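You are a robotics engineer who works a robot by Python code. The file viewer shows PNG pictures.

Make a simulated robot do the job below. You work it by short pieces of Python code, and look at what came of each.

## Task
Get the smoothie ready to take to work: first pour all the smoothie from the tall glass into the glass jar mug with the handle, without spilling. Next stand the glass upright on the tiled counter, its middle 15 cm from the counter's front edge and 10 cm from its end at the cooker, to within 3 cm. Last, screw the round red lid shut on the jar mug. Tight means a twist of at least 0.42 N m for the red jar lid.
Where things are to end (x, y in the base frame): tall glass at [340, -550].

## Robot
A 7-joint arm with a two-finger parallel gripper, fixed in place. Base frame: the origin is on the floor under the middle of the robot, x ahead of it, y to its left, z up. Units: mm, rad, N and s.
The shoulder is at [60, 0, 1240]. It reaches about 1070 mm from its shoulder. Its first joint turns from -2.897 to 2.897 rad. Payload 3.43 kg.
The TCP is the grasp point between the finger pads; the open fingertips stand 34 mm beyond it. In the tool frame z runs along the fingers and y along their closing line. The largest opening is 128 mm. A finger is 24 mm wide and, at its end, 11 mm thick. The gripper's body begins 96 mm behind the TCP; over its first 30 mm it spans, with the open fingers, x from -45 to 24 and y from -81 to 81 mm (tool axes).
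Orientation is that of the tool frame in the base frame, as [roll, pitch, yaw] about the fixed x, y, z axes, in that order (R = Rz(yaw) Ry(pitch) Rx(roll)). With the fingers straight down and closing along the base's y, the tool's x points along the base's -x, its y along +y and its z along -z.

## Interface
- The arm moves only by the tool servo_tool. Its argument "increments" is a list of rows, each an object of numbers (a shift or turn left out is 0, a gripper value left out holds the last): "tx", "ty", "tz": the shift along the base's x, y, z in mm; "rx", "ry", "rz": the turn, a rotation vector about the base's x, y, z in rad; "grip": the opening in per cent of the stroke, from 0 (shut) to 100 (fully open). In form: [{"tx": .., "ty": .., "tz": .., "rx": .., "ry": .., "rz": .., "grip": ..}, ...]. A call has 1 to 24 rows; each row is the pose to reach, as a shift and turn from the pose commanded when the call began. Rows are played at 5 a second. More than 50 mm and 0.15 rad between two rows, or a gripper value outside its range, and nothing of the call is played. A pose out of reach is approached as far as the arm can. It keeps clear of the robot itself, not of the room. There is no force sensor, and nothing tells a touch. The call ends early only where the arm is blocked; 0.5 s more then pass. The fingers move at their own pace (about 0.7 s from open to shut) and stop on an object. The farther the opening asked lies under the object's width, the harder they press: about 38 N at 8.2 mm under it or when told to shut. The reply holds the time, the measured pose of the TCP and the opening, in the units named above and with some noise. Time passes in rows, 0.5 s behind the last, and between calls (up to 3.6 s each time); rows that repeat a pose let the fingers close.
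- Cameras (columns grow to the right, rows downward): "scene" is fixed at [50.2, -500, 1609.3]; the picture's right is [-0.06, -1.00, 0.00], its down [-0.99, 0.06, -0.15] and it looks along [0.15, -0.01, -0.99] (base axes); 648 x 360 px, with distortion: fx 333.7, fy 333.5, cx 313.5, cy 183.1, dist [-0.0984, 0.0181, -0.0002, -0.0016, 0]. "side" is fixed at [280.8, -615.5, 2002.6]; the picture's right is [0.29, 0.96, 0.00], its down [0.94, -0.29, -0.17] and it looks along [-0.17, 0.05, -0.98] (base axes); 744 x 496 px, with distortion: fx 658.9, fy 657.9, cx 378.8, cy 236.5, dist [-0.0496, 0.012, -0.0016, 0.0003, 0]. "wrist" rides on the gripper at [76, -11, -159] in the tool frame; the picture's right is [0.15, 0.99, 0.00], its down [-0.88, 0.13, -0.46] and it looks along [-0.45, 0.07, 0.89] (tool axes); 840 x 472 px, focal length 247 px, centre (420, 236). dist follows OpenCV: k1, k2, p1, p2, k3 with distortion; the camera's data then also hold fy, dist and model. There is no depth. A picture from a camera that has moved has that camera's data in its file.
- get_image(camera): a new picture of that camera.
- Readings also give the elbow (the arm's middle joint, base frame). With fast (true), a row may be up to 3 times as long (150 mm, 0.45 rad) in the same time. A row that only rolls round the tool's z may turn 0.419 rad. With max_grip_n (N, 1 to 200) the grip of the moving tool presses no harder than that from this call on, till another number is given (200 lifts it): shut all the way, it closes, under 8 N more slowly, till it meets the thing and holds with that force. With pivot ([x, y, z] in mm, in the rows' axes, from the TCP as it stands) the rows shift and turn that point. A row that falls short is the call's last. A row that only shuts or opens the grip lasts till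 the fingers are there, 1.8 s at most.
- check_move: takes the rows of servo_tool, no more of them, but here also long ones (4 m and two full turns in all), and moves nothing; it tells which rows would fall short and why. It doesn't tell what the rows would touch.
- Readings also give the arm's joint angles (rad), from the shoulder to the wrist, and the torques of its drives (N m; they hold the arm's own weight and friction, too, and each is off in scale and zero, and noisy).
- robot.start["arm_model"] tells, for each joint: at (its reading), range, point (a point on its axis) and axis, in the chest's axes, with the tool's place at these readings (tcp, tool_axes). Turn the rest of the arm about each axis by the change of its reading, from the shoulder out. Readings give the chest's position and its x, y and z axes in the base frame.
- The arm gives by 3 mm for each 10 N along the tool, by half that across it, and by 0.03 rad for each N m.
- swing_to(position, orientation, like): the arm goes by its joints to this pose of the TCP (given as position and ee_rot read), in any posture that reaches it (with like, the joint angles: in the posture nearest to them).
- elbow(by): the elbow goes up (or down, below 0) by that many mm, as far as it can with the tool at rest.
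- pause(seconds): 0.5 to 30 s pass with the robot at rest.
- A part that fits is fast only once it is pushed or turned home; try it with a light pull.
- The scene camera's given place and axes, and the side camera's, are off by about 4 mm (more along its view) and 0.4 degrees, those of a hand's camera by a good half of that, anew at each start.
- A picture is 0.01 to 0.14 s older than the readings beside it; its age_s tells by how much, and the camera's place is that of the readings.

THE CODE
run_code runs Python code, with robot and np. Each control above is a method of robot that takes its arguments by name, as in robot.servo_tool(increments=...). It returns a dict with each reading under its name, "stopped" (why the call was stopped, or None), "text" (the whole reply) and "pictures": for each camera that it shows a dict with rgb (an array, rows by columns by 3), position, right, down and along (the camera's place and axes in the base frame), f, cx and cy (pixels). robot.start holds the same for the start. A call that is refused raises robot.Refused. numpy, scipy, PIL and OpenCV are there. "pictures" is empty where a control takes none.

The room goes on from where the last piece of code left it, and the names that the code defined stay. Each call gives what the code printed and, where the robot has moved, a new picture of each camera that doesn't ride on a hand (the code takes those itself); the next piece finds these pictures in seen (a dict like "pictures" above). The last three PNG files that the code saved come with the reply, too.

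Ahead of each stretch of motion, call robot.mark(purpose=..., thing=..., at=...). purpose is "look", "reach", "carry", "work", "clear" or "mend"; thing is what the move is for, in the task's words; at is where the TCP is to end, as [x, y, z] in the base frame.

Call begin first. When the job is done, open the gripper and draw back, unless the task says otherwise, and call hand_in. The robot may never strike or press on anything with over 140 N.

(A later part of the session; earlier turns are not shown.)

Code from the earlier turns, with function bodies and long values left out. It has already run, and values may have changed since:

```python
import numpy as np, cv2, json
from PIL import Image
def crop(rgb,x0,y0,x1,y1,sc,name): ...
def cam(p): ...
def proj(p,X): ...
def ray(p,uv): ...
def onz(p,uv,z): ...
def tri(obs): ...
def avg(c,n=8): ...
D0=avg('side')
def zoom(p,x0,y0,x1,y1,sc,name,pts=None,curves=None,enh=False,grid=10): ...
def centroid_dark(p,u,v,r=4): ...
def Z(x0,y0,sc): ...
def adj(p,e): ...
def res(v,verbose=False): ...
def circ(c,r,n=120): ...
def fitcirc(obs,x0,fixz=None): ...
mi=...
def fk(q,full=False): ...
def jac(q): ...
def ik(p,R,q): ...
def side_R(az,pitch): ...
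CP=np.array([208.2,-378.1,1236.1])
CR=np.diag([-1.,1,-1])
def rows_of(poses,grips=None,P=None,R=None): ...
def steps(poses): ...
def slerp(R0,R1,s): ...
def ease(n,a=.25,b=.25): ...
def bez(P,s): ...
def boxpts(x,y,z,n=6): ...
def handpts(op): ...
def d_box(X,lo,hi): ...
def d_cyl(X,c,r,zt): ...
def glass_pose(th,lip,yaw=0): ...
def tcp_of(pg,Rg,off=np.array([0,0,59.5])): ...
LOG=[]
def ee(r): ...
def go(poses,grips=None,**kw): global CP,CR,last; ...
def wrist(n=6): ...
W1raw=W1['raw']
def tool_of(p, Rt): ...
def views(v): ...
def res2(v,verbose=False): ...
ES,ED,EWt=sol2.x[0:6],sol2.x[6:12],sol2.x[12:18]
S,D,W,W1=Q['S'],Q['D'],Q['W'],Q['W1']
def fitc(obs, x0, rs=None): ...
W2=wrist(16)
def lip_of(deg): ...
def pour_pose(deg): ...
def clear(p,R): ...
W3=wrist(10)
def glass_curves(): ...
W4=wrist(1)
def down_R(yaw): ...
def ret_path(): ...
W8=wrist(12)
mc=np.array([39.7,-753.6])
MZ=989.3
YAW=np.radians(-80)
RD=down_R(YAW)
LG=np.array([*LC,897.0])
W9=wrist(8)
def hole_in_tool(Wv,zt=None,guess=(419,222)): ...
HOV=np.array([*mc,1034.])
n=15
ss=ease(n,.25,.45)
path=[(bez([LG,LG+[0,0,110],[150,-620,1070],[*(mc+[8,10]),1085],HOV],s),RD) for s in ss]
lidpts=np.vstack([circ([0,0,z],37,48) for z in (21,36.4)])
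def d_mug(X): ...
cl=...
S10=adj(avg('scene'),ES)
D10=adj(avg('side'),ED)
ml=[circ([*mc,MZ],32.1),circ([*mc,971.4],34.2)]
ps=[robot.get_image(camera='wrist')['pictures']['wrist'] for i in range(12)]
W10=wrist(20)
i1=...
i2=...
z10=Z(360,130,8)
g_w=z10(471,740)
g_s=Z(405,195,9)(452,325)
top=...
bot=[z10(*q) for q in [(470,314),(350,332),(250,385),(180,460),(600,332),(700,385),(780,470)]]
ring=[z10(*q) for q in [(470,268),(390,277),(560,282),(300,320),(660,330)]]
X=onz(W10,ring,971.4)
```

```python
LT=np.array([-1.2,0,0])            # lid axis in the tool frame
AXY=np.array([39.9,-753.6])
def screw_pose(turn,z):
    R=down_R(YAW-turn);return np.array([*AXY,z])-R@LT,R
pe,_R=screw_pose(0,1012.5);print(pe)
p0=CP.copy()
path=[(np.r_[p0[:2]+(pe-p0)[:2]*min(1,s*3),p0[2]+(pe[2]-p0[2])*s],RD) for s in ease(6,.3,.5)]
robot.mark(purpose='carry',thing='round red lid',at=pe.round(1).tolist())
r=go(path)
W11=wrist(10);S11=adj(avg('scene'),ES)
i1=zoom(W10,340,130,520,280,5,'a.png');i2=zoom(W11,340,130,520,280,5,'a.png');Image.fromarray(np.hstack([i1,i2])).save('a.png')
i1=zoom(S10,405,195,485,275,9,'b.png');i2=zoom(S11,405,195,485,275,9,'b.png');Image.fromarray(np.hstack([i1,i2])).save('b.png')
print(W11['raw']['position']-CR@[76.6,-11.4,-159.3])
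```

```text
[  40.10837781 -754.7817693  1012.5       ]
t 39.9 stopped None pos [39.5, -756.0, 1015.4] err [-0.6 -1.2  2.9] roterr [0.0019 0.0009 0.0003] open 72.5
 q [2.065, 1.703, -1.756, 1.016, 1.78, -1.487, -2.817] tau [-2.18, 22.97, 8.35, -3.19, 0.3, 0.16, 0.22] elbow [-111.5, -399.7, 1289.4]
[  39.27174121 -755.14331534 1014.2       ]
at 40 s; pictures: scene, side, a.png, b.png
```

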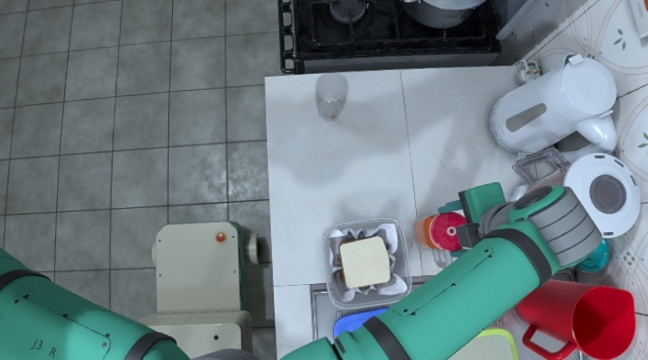

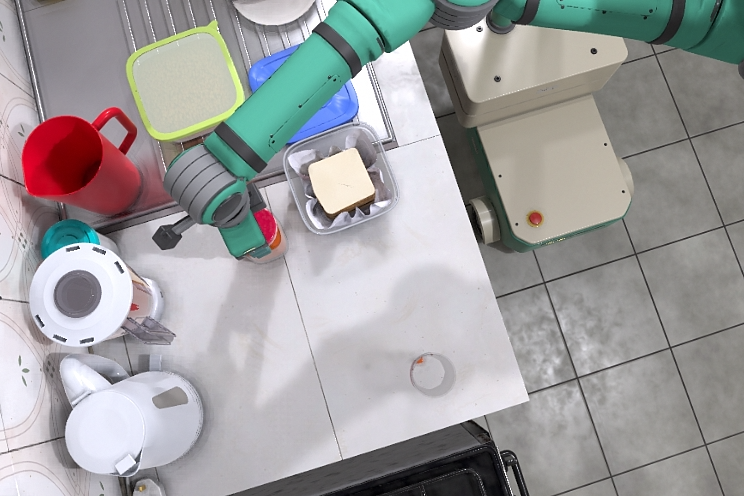

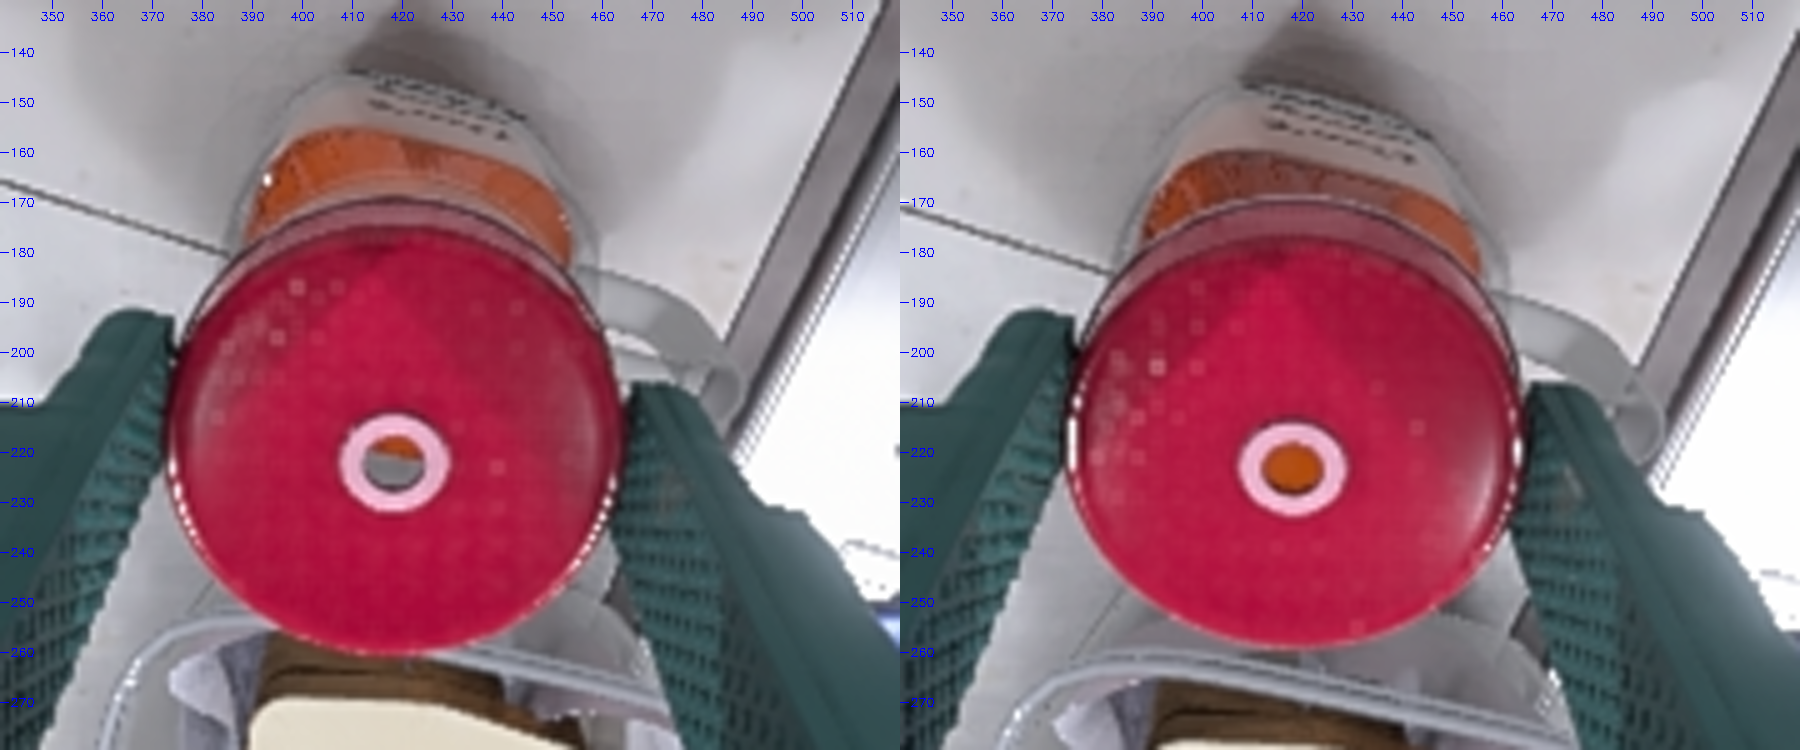

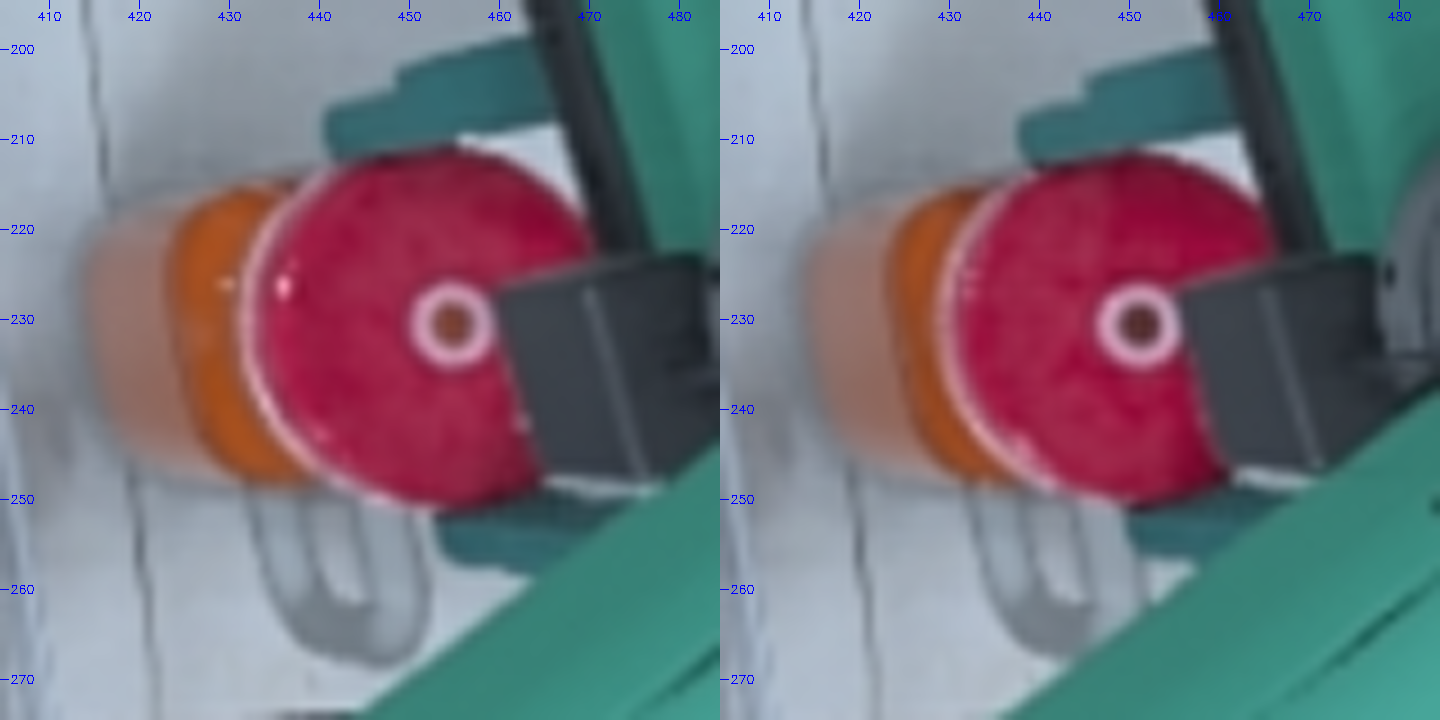

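```python
W11=wrist(20)
def edge_pts(p,cen,r0,r1,angs,score,sign):
    img=score(cv2.GaussianBlur(p['rgb'].astype(np.float32),(0,0),.5));out=[]
    from scipy.ndimage import map_coordinates
    rr=np.arange(r0,r1,.1)
    for a_ in angs:
        u=cen[0]+rr*np.cos(a_);v=cen[1]+rr*np.sin(a_);f=map_coordinates(img,[v,u],order=3);g=np.gradient(f)*sign;i=g.argmax();out.append((u[i],v[i]))
    return np.array(out)
i1=zoom(W10,365,160,475,270,8,'a.png',enh=True);i2=zoom(W11,365,160,475,270,8,'a.png',enh=True);Image.fromarray(np.hstack([i1,i2])).save('a.png')
for nm,p in(('W9',W9),('W10',W10),('W11',W11)):
    col=p['rgb'][160:266,417:421].astype(float).mean(1)
    print(nm,[(160+i,*col[i].round().astype(int).tolist()) for i in list(range(6,22))+list(range(97,104))])
    e=edge_pts(p,(418.5,222.5),8,14,np.linspace(0,2*np.pi,36,endpoint=False),lambda im:im[...,1],-1)
    print('  grommet',cv2.fitEllipse(e.astype(np.float32)))
```

```text
W9 [(166, 60, 56, 56), (167, 50, 45, 46), (168, 50, 42, 43), (169, 55, 41, 44), (170, 65, 40, 45), (171, 73, 39, 44), (172, 81, 40, 48), (173, 88, 42, 49), (174, 104, 47, 57), (175, 112, 34, 50), (176, 139, 40, 60), (177, 153, 36, 62), (178, 157, 26, 59), (179, 156, 17, 54), (180, 159, 15, 54), (181, 160, 16, 55), (257, 157, 18, 56), (258, 156, 24, 57), (259, 153, 44, 69), (260, 173, 107, 122), (261, 190, 166, 176), (262, 172, 170, 177), (263, 167, 170, 176)]
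  grommet ((419.2850646972656, 222.0270233154297), (19.160688400268555, 21.08864974975586), 90.34654235839844)
W10 [(166, 161, 106, 94), (167, 159, 109, 99), (168, 150, 105, 99), (169, 97, 58, 58), (170, 94, 52, 58), (171, 133, 82, 92), (172, 141, 86, 96), (173, 150, 93, 104), (174, 144, 84, 96), (175, 110, 39, 53), (176, 118, 34, 51), (177, 131, 34, 55), (178, 136, 27, 53), (179, 132, 12, 42), (180, 141, 13, 46), (181, 155, 21, 56), (257, 173, 14, 59), (258, 180, 21, 64), (259, 186, 34, 72), (260, 182, 60, 84), (261, 128, 56, 60), (262, 95, 60, 50), (263, 84, 60, 45)]
  grommet ((418.3812561035156, 222.1978302001953), (19.139711380004883, 21.52783966064453), 89.24227142333984)
W11 [(166, 114, 68, 65), (167, 113, 68, 66), (168, 114, 74, 75), (169, 141, 105, 110), (170, 97, 56, 65), (171, 122, 69, 79), (172, 132, 71, 82), (173, 140, 78, 90), (174, 136, 75, 86), (175, 136, 72, 84), (176, 131, 62, 75), (177, 114, 38, 52), (178, 124, 38, 55), (179, 136, 38, 59), (180, 142, 30, 56), (181, 144, 20, 51), (257, 184, 32, 69), (258, 178, 50, 78), (259, 170, 89, 104), (260, 118, 84, 90), (261, 96, 86, 90), (262, 83, 81, 86), (263, 106, 106, 112)]
  grommet ((418.0766906738281, 223.32423400878906), (18.221359252929688, 21.096895217895508), 94.2265396118164)
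at 40 s; pictures: a.png
```

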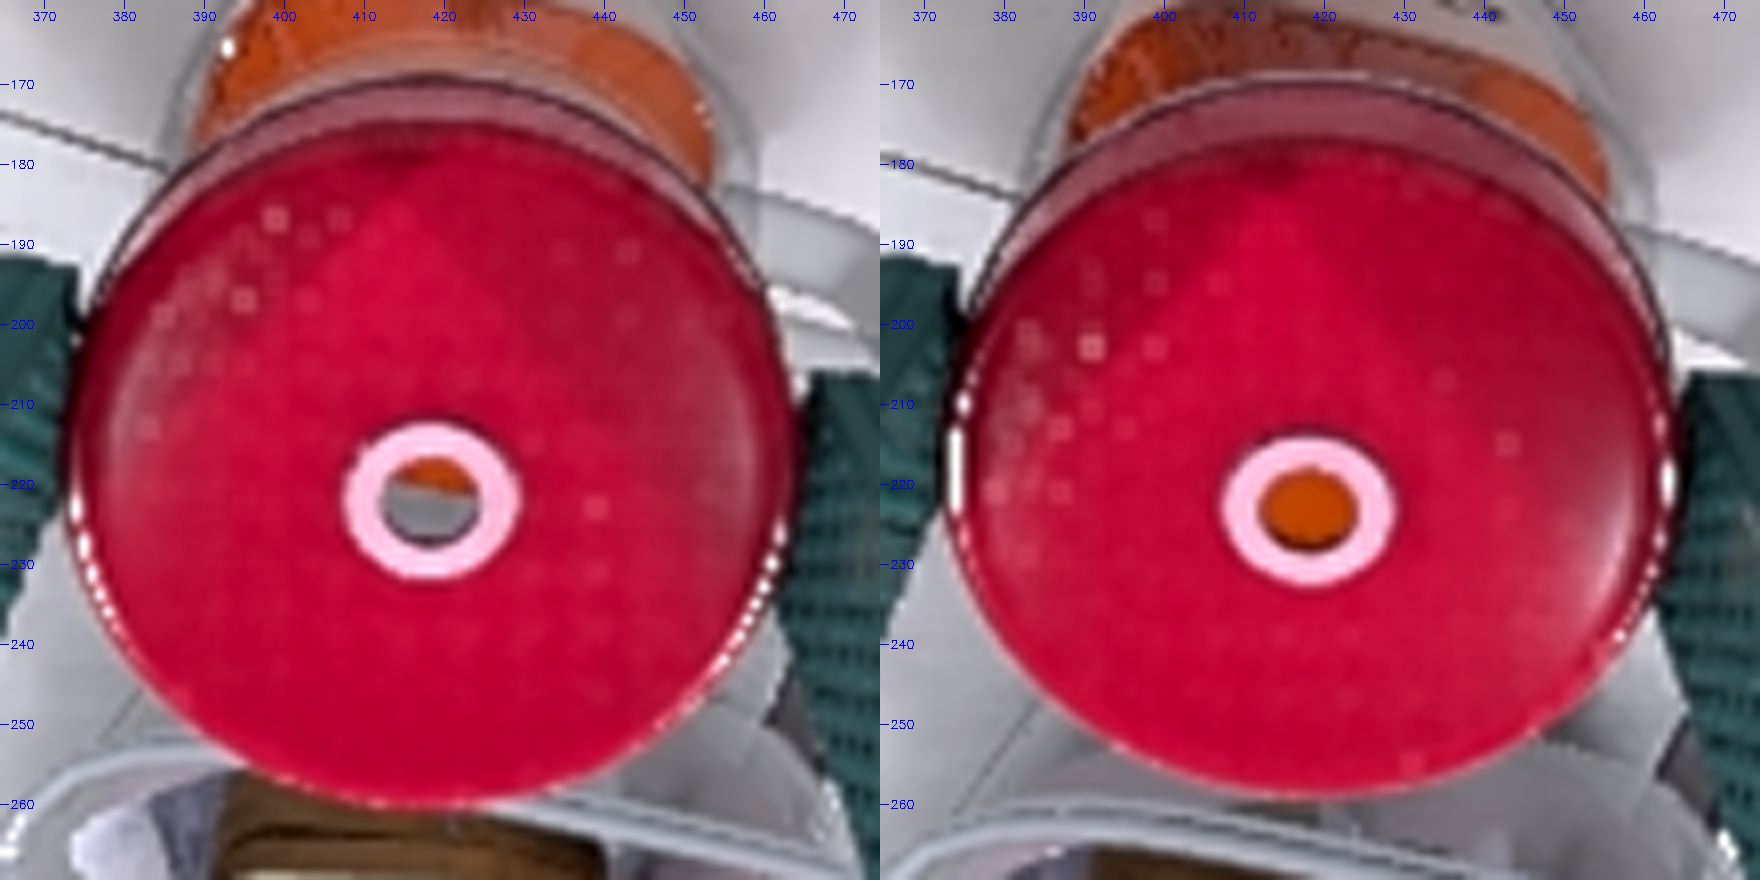

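```python
def wrench(r,base):
    J=jac(np.array(r['joint angles']));J[:3]/=1000
    dt=np.array(r['joint torques'])-np.array(base['joint torques'])
    w=np.array([1,1,1,1.5,4,4,15.])
    return np.linalg.lstsq(J.T*w[:,None],dt*w,rcond=None)[0].round(2)
BASE=LOG[8];print('push of the arm',wrench(last,BASE))
def lidfeat(p):
    e=edge_pts(p,(418.5,222.5),8,14,np.linspace(0,2*np.pi,36,endpoint=False),lambda im:im[...,1],-1);el=cv2.fitEllipse(e.astype(np.float32))
    red=lambda im:(im[...,0]-im[...,1])/(im[...,0]+im[...,1]+20)
    near=edge_pts(p,(418.5,217),36,46,np.radians(np.arange(-100,-79,4)),red,-1)[:,1].mean()
    far=edge_pts(p,(418.5,217),38,48,np.radians(np.arange(80,101,4)),red,-1)[:,1].mean()
    return np.round([*el[0],*el[1],near,far,far-near],2)
for p in (W9,W10,W11):print(lidfeat(p))
pe,_R=screw_pose(0,1008.5);p0=CP.copy()
robot.mark(purpose='work',thing='press the round red lid level on the jar mug',at=pe.round(1).tolist())
r=go([(p0+(pe-p0)*s,RD) for s in (.3,.75,1)])
print('push of the arm',wrench(last,BASE))
W12=wrist(20);print(lidfeat(W12));print(W12['raw']['position']-CR@[76.6,-11.4,-159.3])
i1=zoom(W11,365,140,495,270,7,'a.png',enh=True);i2=zoom(W12,365,140,495,270,7,'a.png',enh=True);Image.fromarray(np.hstack([i1,i2])).save('a.png')
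```

```text
push of the arm [ 2.71 -1.02 -4.63  0.48  0.24 -0.  ]
[419.29 222.03  19.16  21.09 174.55 259.05  84.5 ]
[418.38 222.2   19.14  21.53 174.65 259.68  85.03]
[418.08 223.32  18.22  21.1  176.67 258.24  81.57]
t 40.9 stopped None pos [40.0, -757.8, 1011.1] err [-0.1 -3.   2.6] roterr [0.003  0.0062 0.0023] open 71.8
 q [2.059, 1.7, -1.758, 1.007, 1.777, -1.489, -2.819] tau [1.08, 22.05, 7.27, -3.21, 0.05, 0.11, 0.24] elbow [-108.5, -400.9, 1288.6]
push of the arm [-1.37  7.43 -6.47 -1.72 -0.53 -0.01]
[418.38 222.45  18.89  21.51 174.87 259.69  84.83]
[  41.07174121 -755.24331534 1011.2       ]
at 41 s; pictures: scene, side, a.png
```

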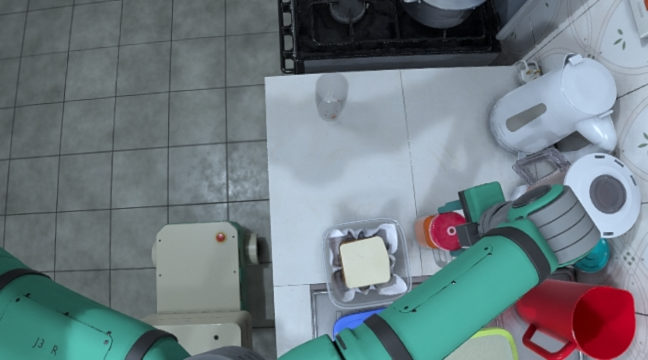

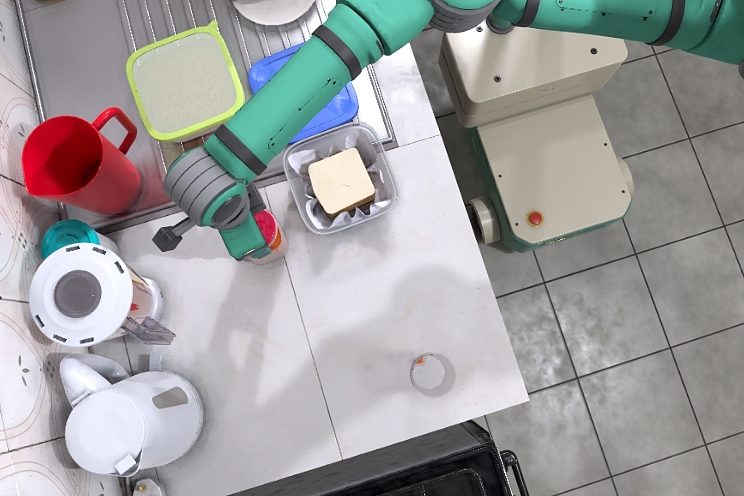

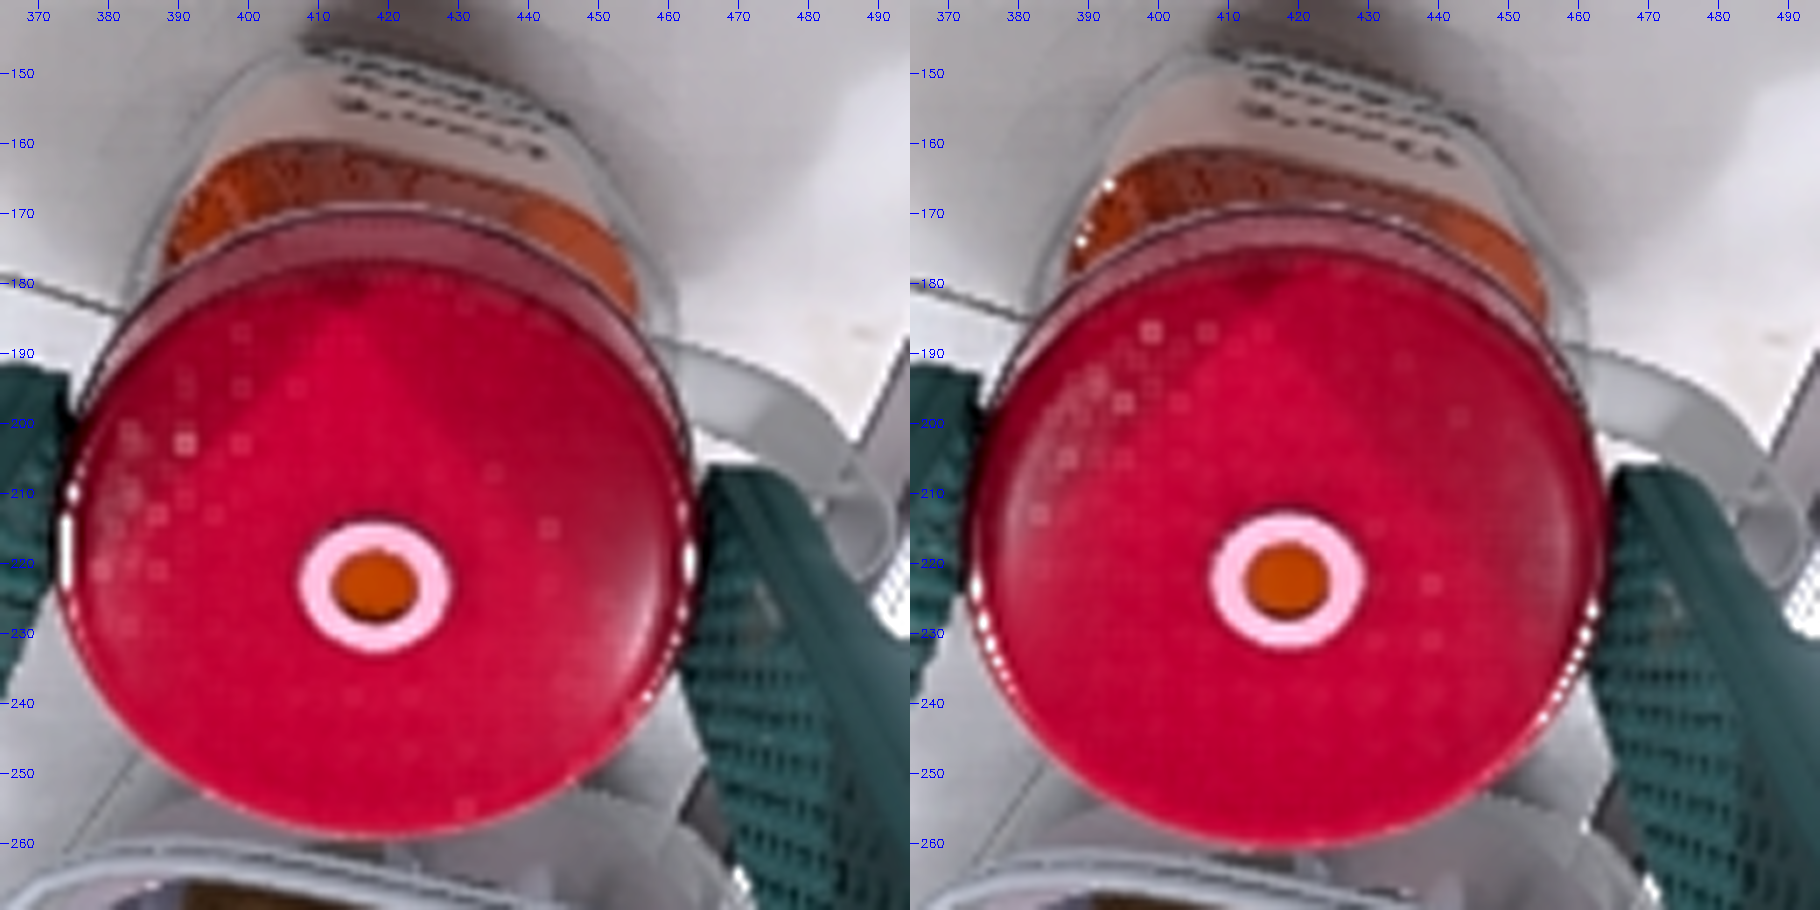

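```python
AXY=np.array([40.2,-754.6]);TURN=0.;ZN=1008.5
def twist(to,z,n,a=.12,b=.15,zfirst=1.):
    global TURN,ZN
    ss=ease(n,a,b)
    path=[screw_pose(TURN+(to-TURN)*s,ZN+(z-ZN)*min(1,s/zfirst)) for s in ss]
    st=steps(path);assert st[1].max()<.15,st
    robot.mark(purpose='work',thing='screw the round red lid shut on the jar mug',at=path[-1][0].round(1).tolist())
    r=go(path);TURN,ZN=to,z
    print('turn deg',round(np.degrees(TURN)),'push',wrench(last,BASE),'tau7',r['joint torques'][6]);return r
def look(tag):
    Sv=adj(avg('scene',6),ES);Dv=adj(avg('side',6),ED);Wv=wrist(8)
    print(lidfeat(Wv),(Wv['raw']['position']-CR@[76.6,-11.4,-159.3]).round(1))
    i1=zoom(S11,400,195,480,285,6,'a.png');i2=zoom(Sv,400,195,480,285,6,'a.png');i3=zoom(Dv,215,180,305,270,6,'a.png')
    Image.fromarray(np.hstack([i1,i2,i3])).save('a.png')
    zoom(Wv,310,110,530,300,5,'b.png',grid=20);LK[tag]=(Sv,Dv,Wv)
LK={}
print(robot.check_move(increments=rows_of([screw_pose(t,1007) for t in np.linspace(.1,3.0,12)]))['text'])
r=twist(np.radians(160),1006.5,22)
look(160)
```

```text
every row is in reach
t 45.5 stopped None pos [40.6, -754.1, 1010.7] err [ 1.  -0.5  4.2] roterr [ 0.0016 -0.0067  0.0056] open 71.8
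 q [2.042, 1.791, -1.946, 1.021, 1.967, -1.377, -0.061] tau [2.36, 22.72, 5.89, -6.24, -0.97, 0.6, 0.26] elbow [-99.4, -398.7, 1322.1]
turn deg 160 push [-3.68 -8.95 -6.97  1.48 -0.39 -0.03] tau7 0.26
[418.5  221.85  20.05  21.17 174.1  259.53  85.43] [  39.4 -754.  1010.1]
at 45 s; pictures: scene, side, a.png, b.png
```

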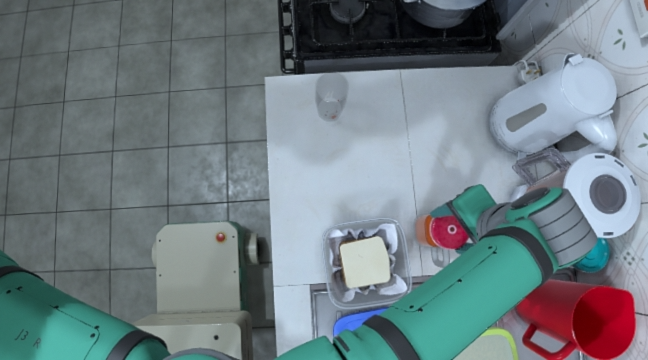

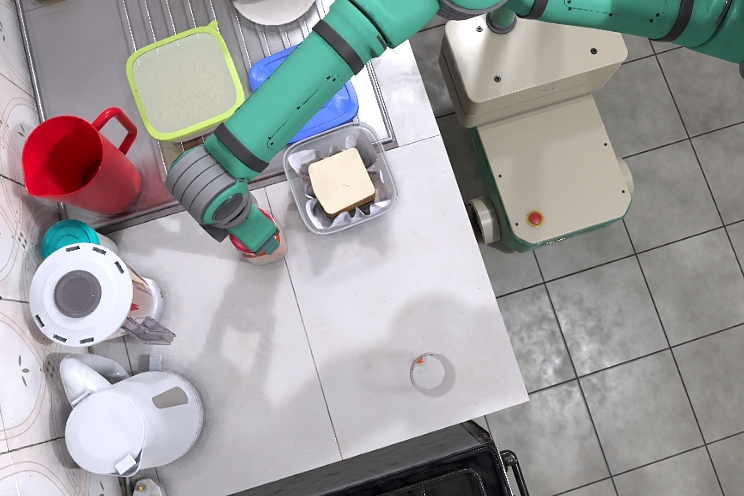

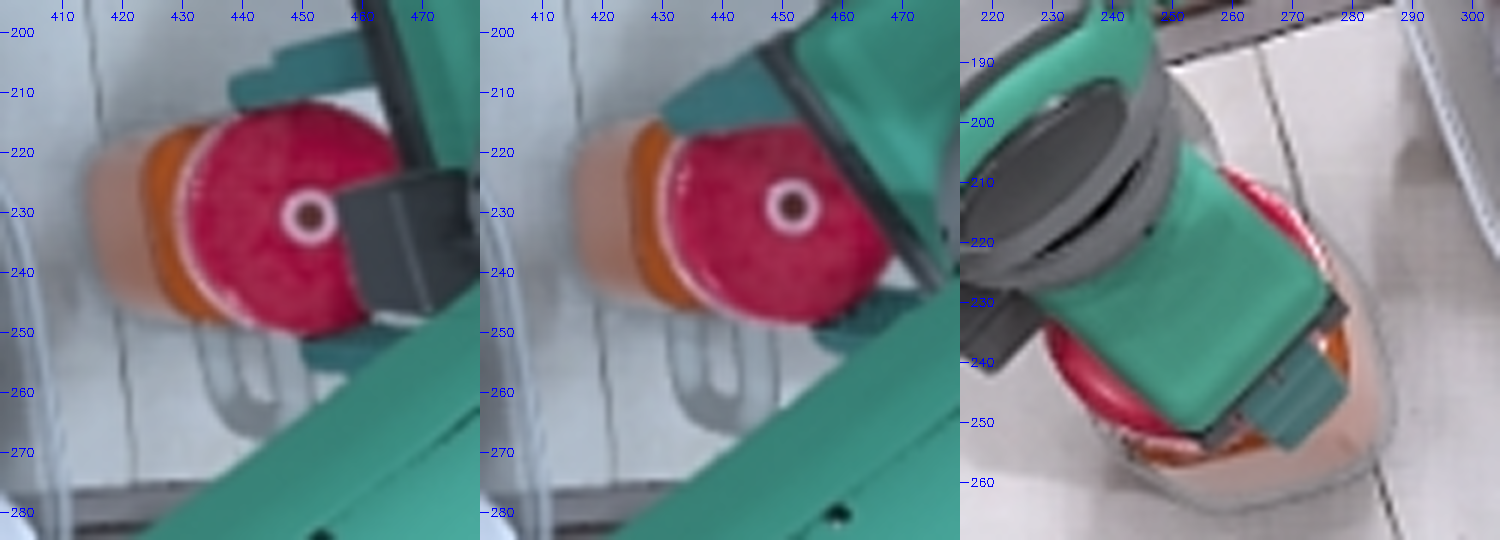

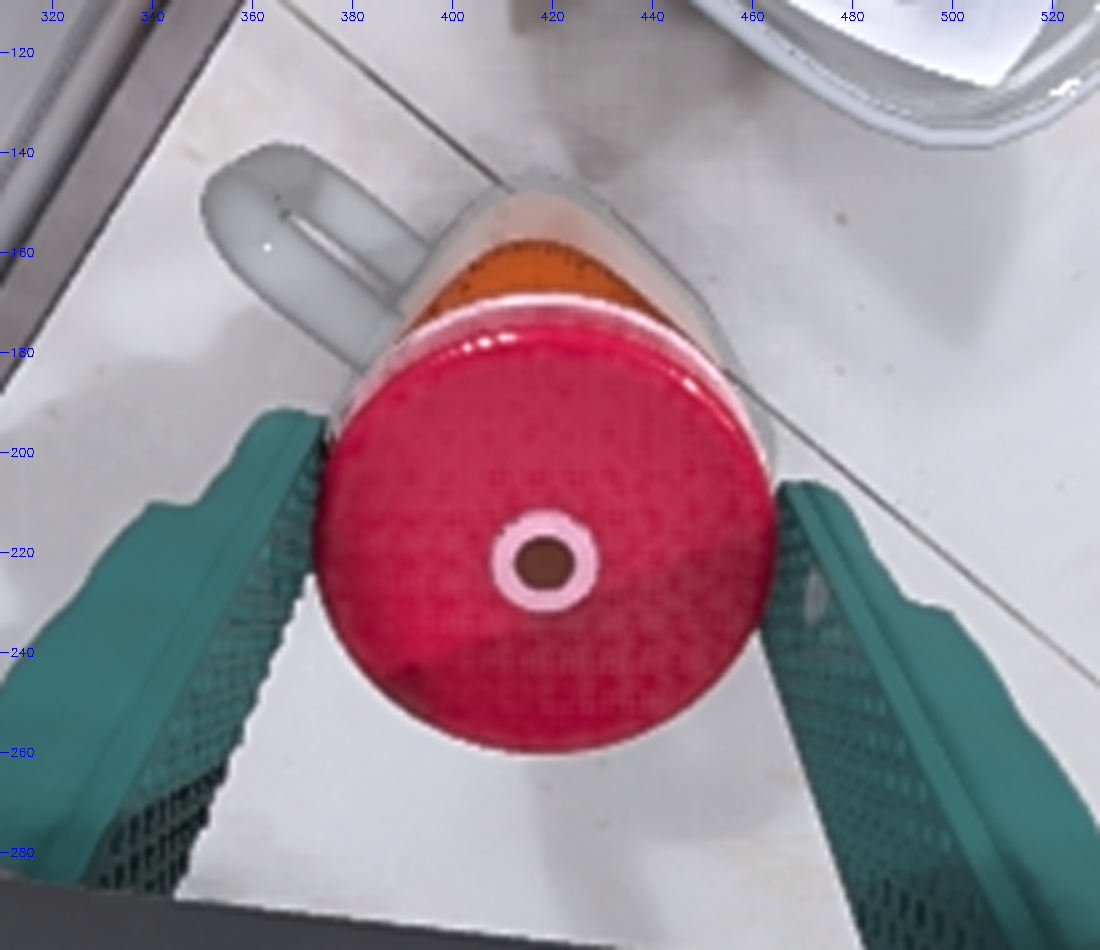

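```python
def grom_scene(Sv,z):
    im=Sv['rgb'][220:240,441:463].astype(float);w=np.clip(im[...,1]-110,0,None)*(im[...,0]>im[...,1]+5);yy,xx=np.mgrid[220:240,441:463]
    e=edge_pts(Sv,((w*xx).sum()/w.sum(),(w*yy).sum()/w.sum()),3.2,6.5,np.radians(np.arange(0,360,15)),lambda im:im[...,1],-1);c=cv2.fitEllipse(e.astype(np.float32))[0]
    return np.round(c,2),onz(Sv,[c],z)[0].round(1)
print(grom_scene(S11,995.5),grom_scene(LK[160][0],991),onz(LK[160][2],[(418.5,221.9)],991).round(1))
AXY=np.array([40.7,-754.8])
r=twist(np.radians(255),1004.0,14,a=.15,b=.2)
look(255)
```

```text
(array([451.07, 230.7 ]), array([  39.3, -754.3,  995.5])) (array([451.62, 228.92]), array([  42.5, -757.6,  991. ])) [[  41.2 -754.9  991. ]]
t 48.6 stopped None pos [41.8, -755.3, 1009.9] err [ 0.  -1.   5.9] roterr [-0.0042 -0.0042  0.0087] open 71.8
 q [2.014, 1.845, -2.068, 1.025, 2.079, -1.311, 1.569] tau [0.69, 18.31, 3.76, -5.4, -0.21, -0.33, 0.53] elbow [-87.9, -398.5, 1340.3]
turn deg 255 push [ -1.6  -17.87 -11.81   4.85  -0.04  -0.3 ] tau7 0.53
[418.11 222.13  19.42  21.31 175.28 259.71  84.43] [  40.7 -754.1 1010.1]
at 49 s; pictures: scene, side, a.png, b.png
```

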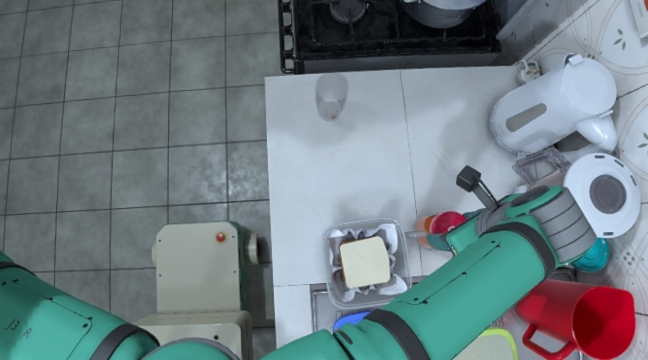

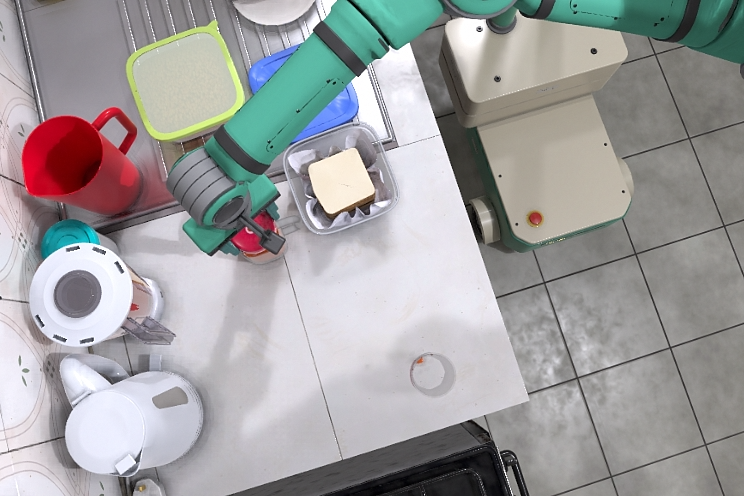

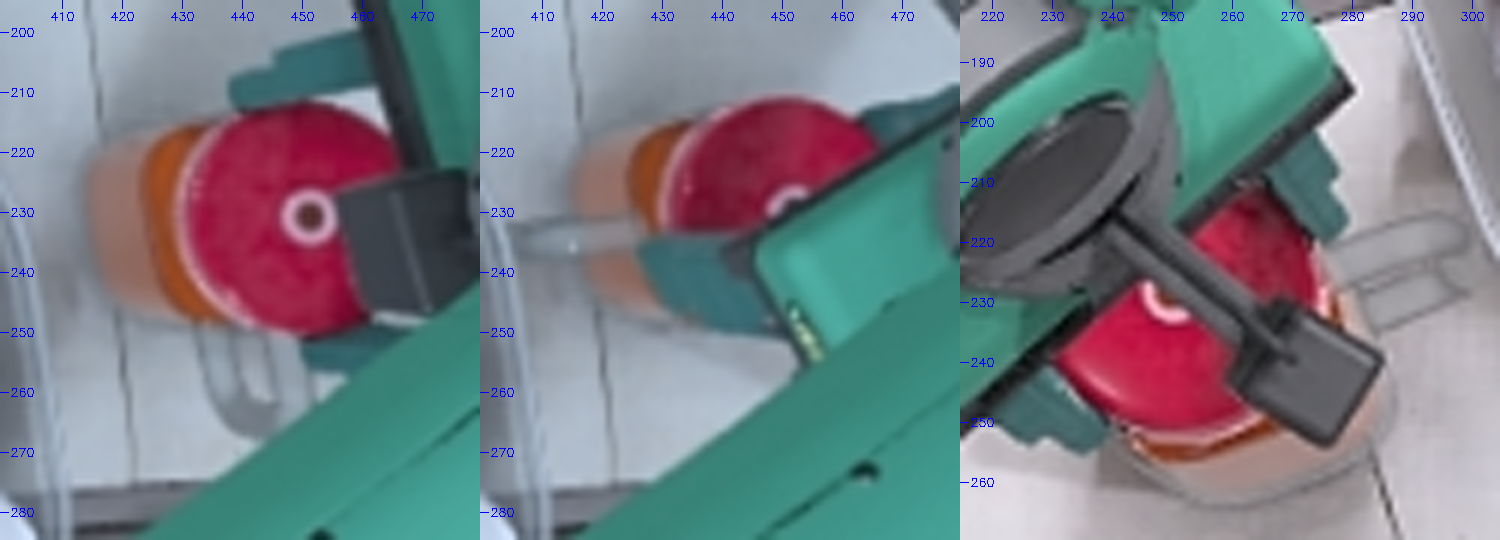

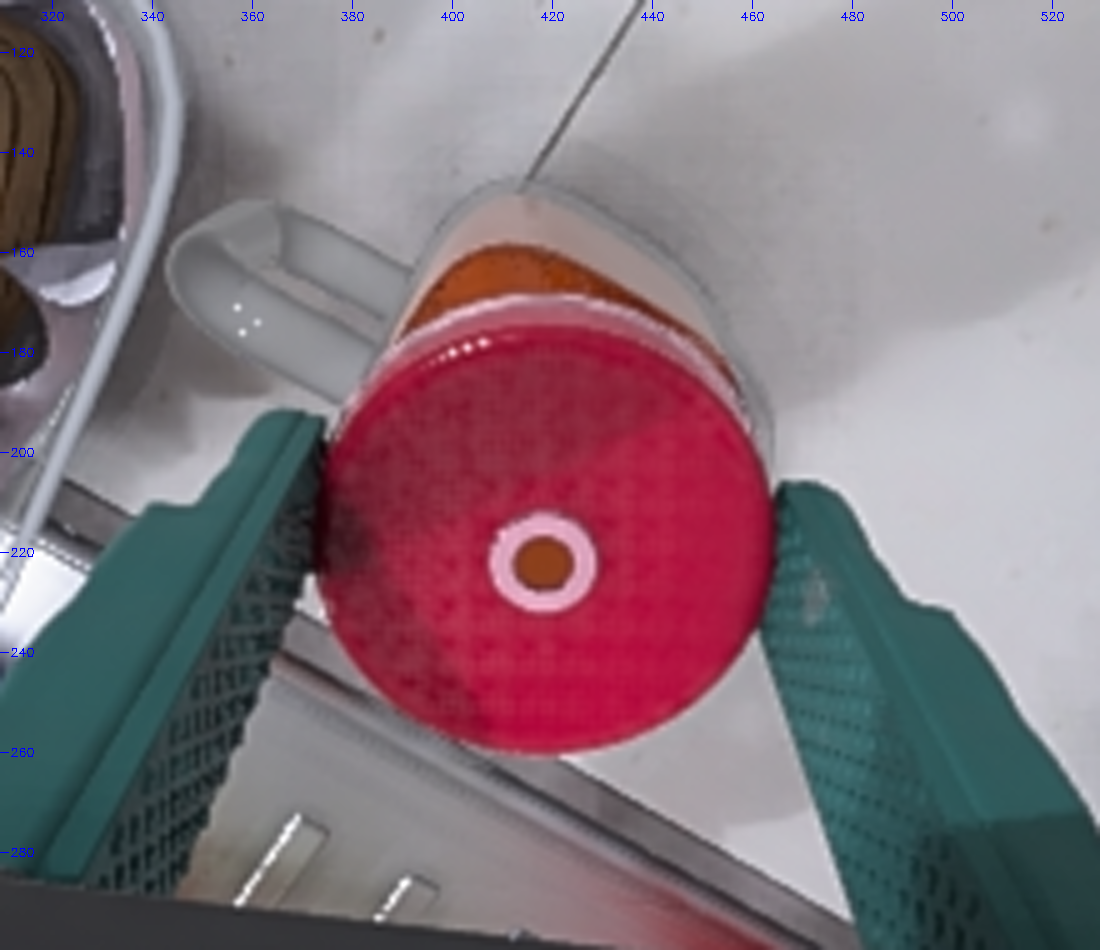

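```python
Sv,Dv,Wv=LK[255]
def shift(a,b,box):
    x0,y0,x1,y1=box;f=lambda p:cv2.cvtColor(p['rgb'],cv2.COLOR_RGB2GRAY)[y0:y1,x0:x1].astype(np.float32)
    w=np.eye(2,3,dtype=np.float32);cc,w=cv2.findTransformECC(f(a),f(b),w,cv2.MOTION_EUCLIDEAN);return round(cc,3),w[:,2].round(2),round(float(np.degrees(w[1,0])),2)
print('box',shift(D0,Dv,(305,135,400,232)))
def handle_angle(Wv,uv):
    X=onz(Wv,[uv],935)[0];return X.round(),round(np.degrees(np.arctan2(X[1]-AXY[1],X[0]-AXY[0])),1)
zl=Z(310,110,5)
print(handle_angle(LK[160][2],zl(228,168)),handle_angle(LK[255][2],zl(180,232)))
AXY=np.array([40.4,-755.0])
zs_=[1002.5,1000,997.8,996.5,996.2,996.2,996.2,996.2,996.2]
ts_=[0,0,0,.5,2.5,5.5,8.5,11,12]
path=[screw_pose(TURN+np.radians(t),z) for t,z in zip(ts_,zs_)]
robot.mark(purpose='work',thing='screw the round red lid tight on the jar mug',at=path[-1][0].round(1).tolist())
r=go(path);TURN+=np.radians(12);ZN=996.2
print('push',wrench(last,BASE))
look(267)
```

```text
box (0.945, array([0.07, 0.03], dtype=float32), 0.1)
(array([ -34., -750.,  935.]), np.float64(176.2)) (array([  37., -680.,  935.]), np.float64(92.7))
t 50.7 stopped None pos [40.5, -755.8, 1009.1] err [-1.1 -1.1 12.9] roterr [-0.0042  0.0021  0.0111] open 71.8
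 q [2.007, 1.847, -2.079, 1.018, 2.084, -1.311, 1.773] tau [-1.12, 10.77, 0.02, -1.74, -0.02, 1.14, 0.61] elbow [-87.2, -399.1, 1340.8]
push [  0.62 -10.45 -24.99   1.73  -0.14  -0.4 ]
[418.12 222.29  19.31  21.45 174.88 259.83  84.94] [  41.8 -756.  1009.8]
at 51 s; pictures: scene, side, a.png, b.png
```

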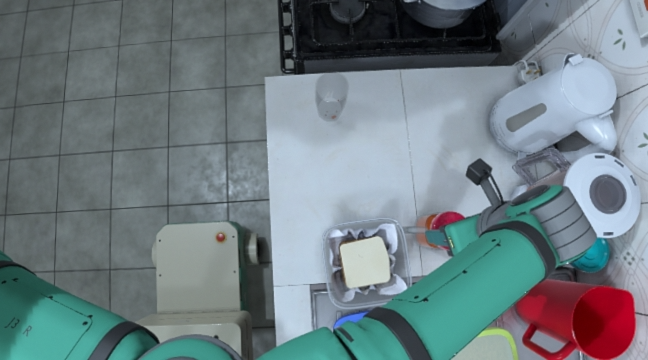

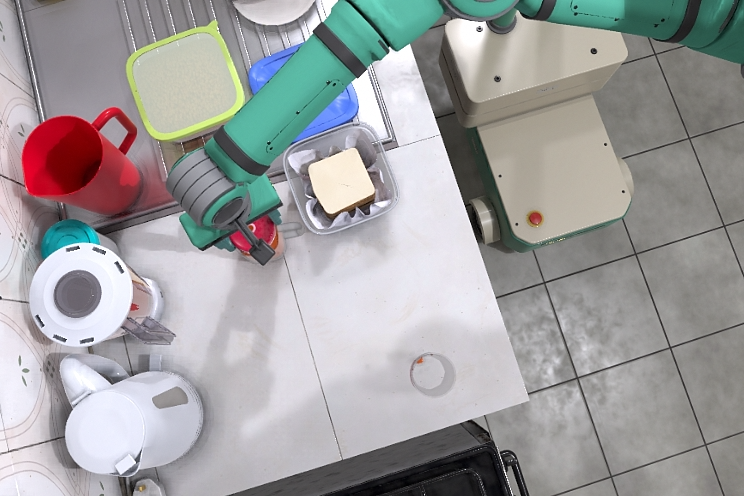

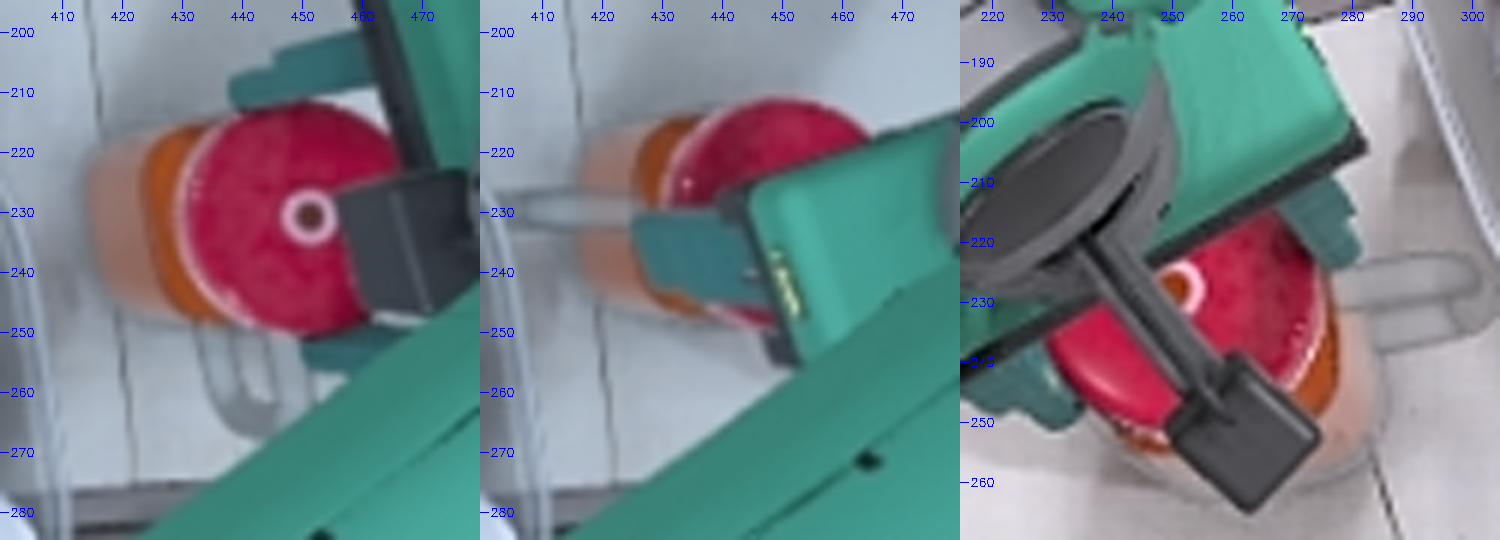

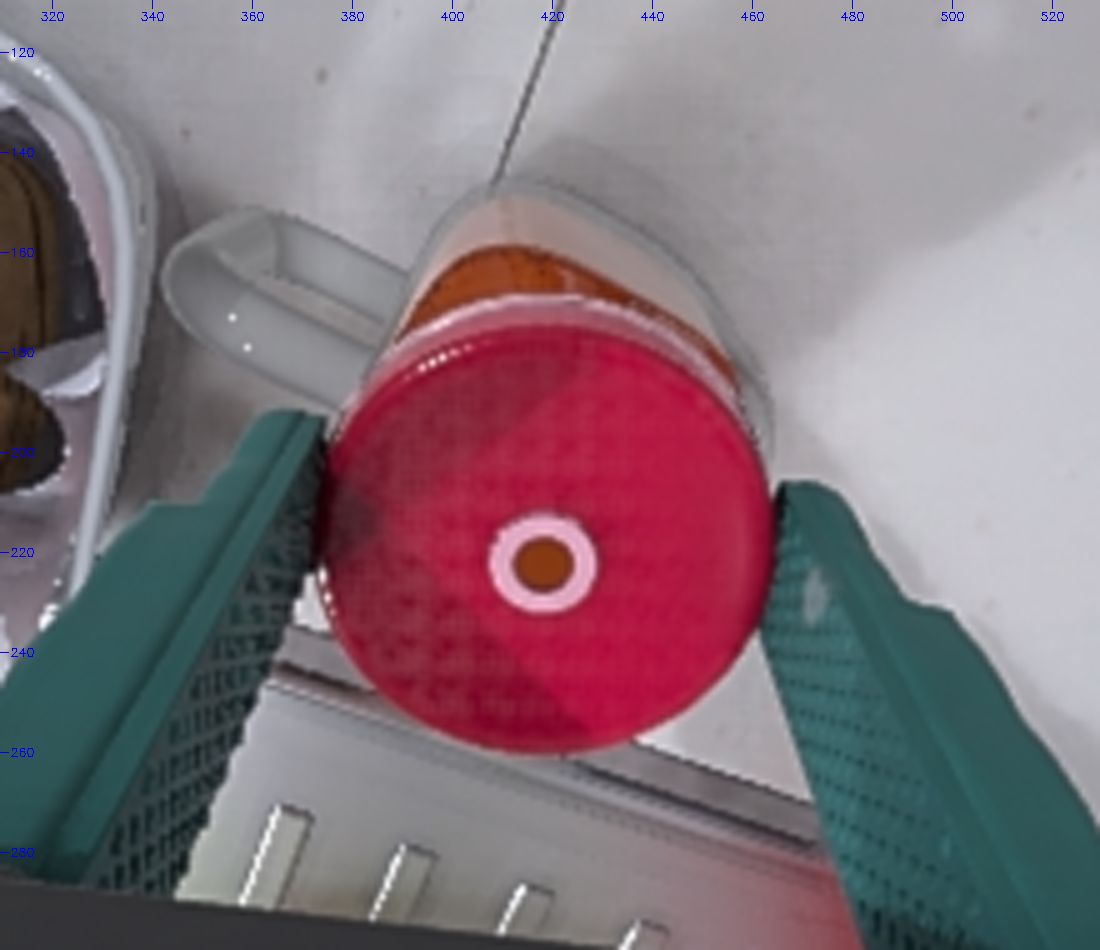

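```python
R255,R267=LOG[-2],LOG[-1]
J=jac(np.array(R267['joint angles']));print('lever for a vertical force',(J[2]/1000).round(3),'dtau',np.round(np.array(R267['joint torques'])-R255['joint torques'],2))
zs_=[994.5,991.5,988.5,986.5,986,986,986,986,986,986,986]
ts_=[0,0,0,.5,2.5,5.5,8.5,11.5,14.5,17,18]
path=[screw_pose(TURN+np.radians(t),z) for t,z in zip(ts_,zs_)]
robot.mark(purpose='work',thing='screw the round red lid tight on the jar mug',at=path[-1][0].round(1).tolist())
r=go(path);TURN+=np.radians(18);ZN=986
print('push',wrench(last,BASE),'vs 267',wrench(last,R267))
look(285)
def rel_rot(A,B):
    # turn of the mug's handle in the hand picture between two views
    out=[]
    for Wv in (A,B):
        gx,gy=np.meshgrid(np.radians(np.arange(-110,-20,.25)),np.arange(44,82,.5))
        Rt=Wv['Rt'];pp,RR=tool_of(Wv['raw'],Rt);qv=adj(Wv['raw'],np.r_[RR@EWt[:3],RR@EWt[3:]])
        X=np.c_[(gy*np.cos(gx)).ravel()-1.2,(gy*np.sin(gx)).ravel(),np.full(gx.size,62.)]@RR.T+pp
        uv=proj(qv,X).astype(np.float32).reshape(*gx.shape,2)
        out.append(cv2.remap(Wv['rgb'],uv[...,0],uv[...,1],cv2.INTER_CUBIC))
    return out
ims=[rel_rot(LK[k][2],LK[k][2])[0] for k in (160,255,267,285)]
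im=cv2.resize(np.vstack(ims),None,fx=3,fy=3,interpolation=cv2.INTER_CUBIC).astype(float);im=np.clip((im-100)*2.2,0,255).astype(np.uint8)
for d in range(-110,-20,5):cv2.line(im,((d+110)*12,0),((d+110)*12,10),(255,0,0));cv2.putText(im,str(d),((d+110)*12-12,22),0,.4,(255,0,0))
Image.fromarray(im).save('c.png')
```

```text
lever for a vertical force [ 0.     0.693  0.292 -0.195 -0.001  0.    -0.   ] dtau [-1.81 -7.54 -3.74  3.66  0.19  1.47  0.08]
t 53.0 stopped None pos [41.2, -756.0, 1002.9] err [-0.4 -0.9 16.9] roterr [-0.0064  0.0025  0.0153] open 71.8
 q [1.997, 1.852, -2.121, 1.016, 2.114, -1.285, 2.073] tau [-0.66, 9.18, -0.82, -1.19, -0.16, 1.11, 0.77] elbow [-83.5, -398.7, 1342.3]
push [  0.14  -9.49 -27.45   1.42  -0.03  -0.56] vs 267 [-0.31  2.   -2.44 -0.56  0.1  -0.16]
[418.05 225.83  21.58  21.87 177.6  264.53  86.93] [  40.8 -754.  1001.2]
at 53 s; pictures: scene, side, a.png, b.png, c.png
```

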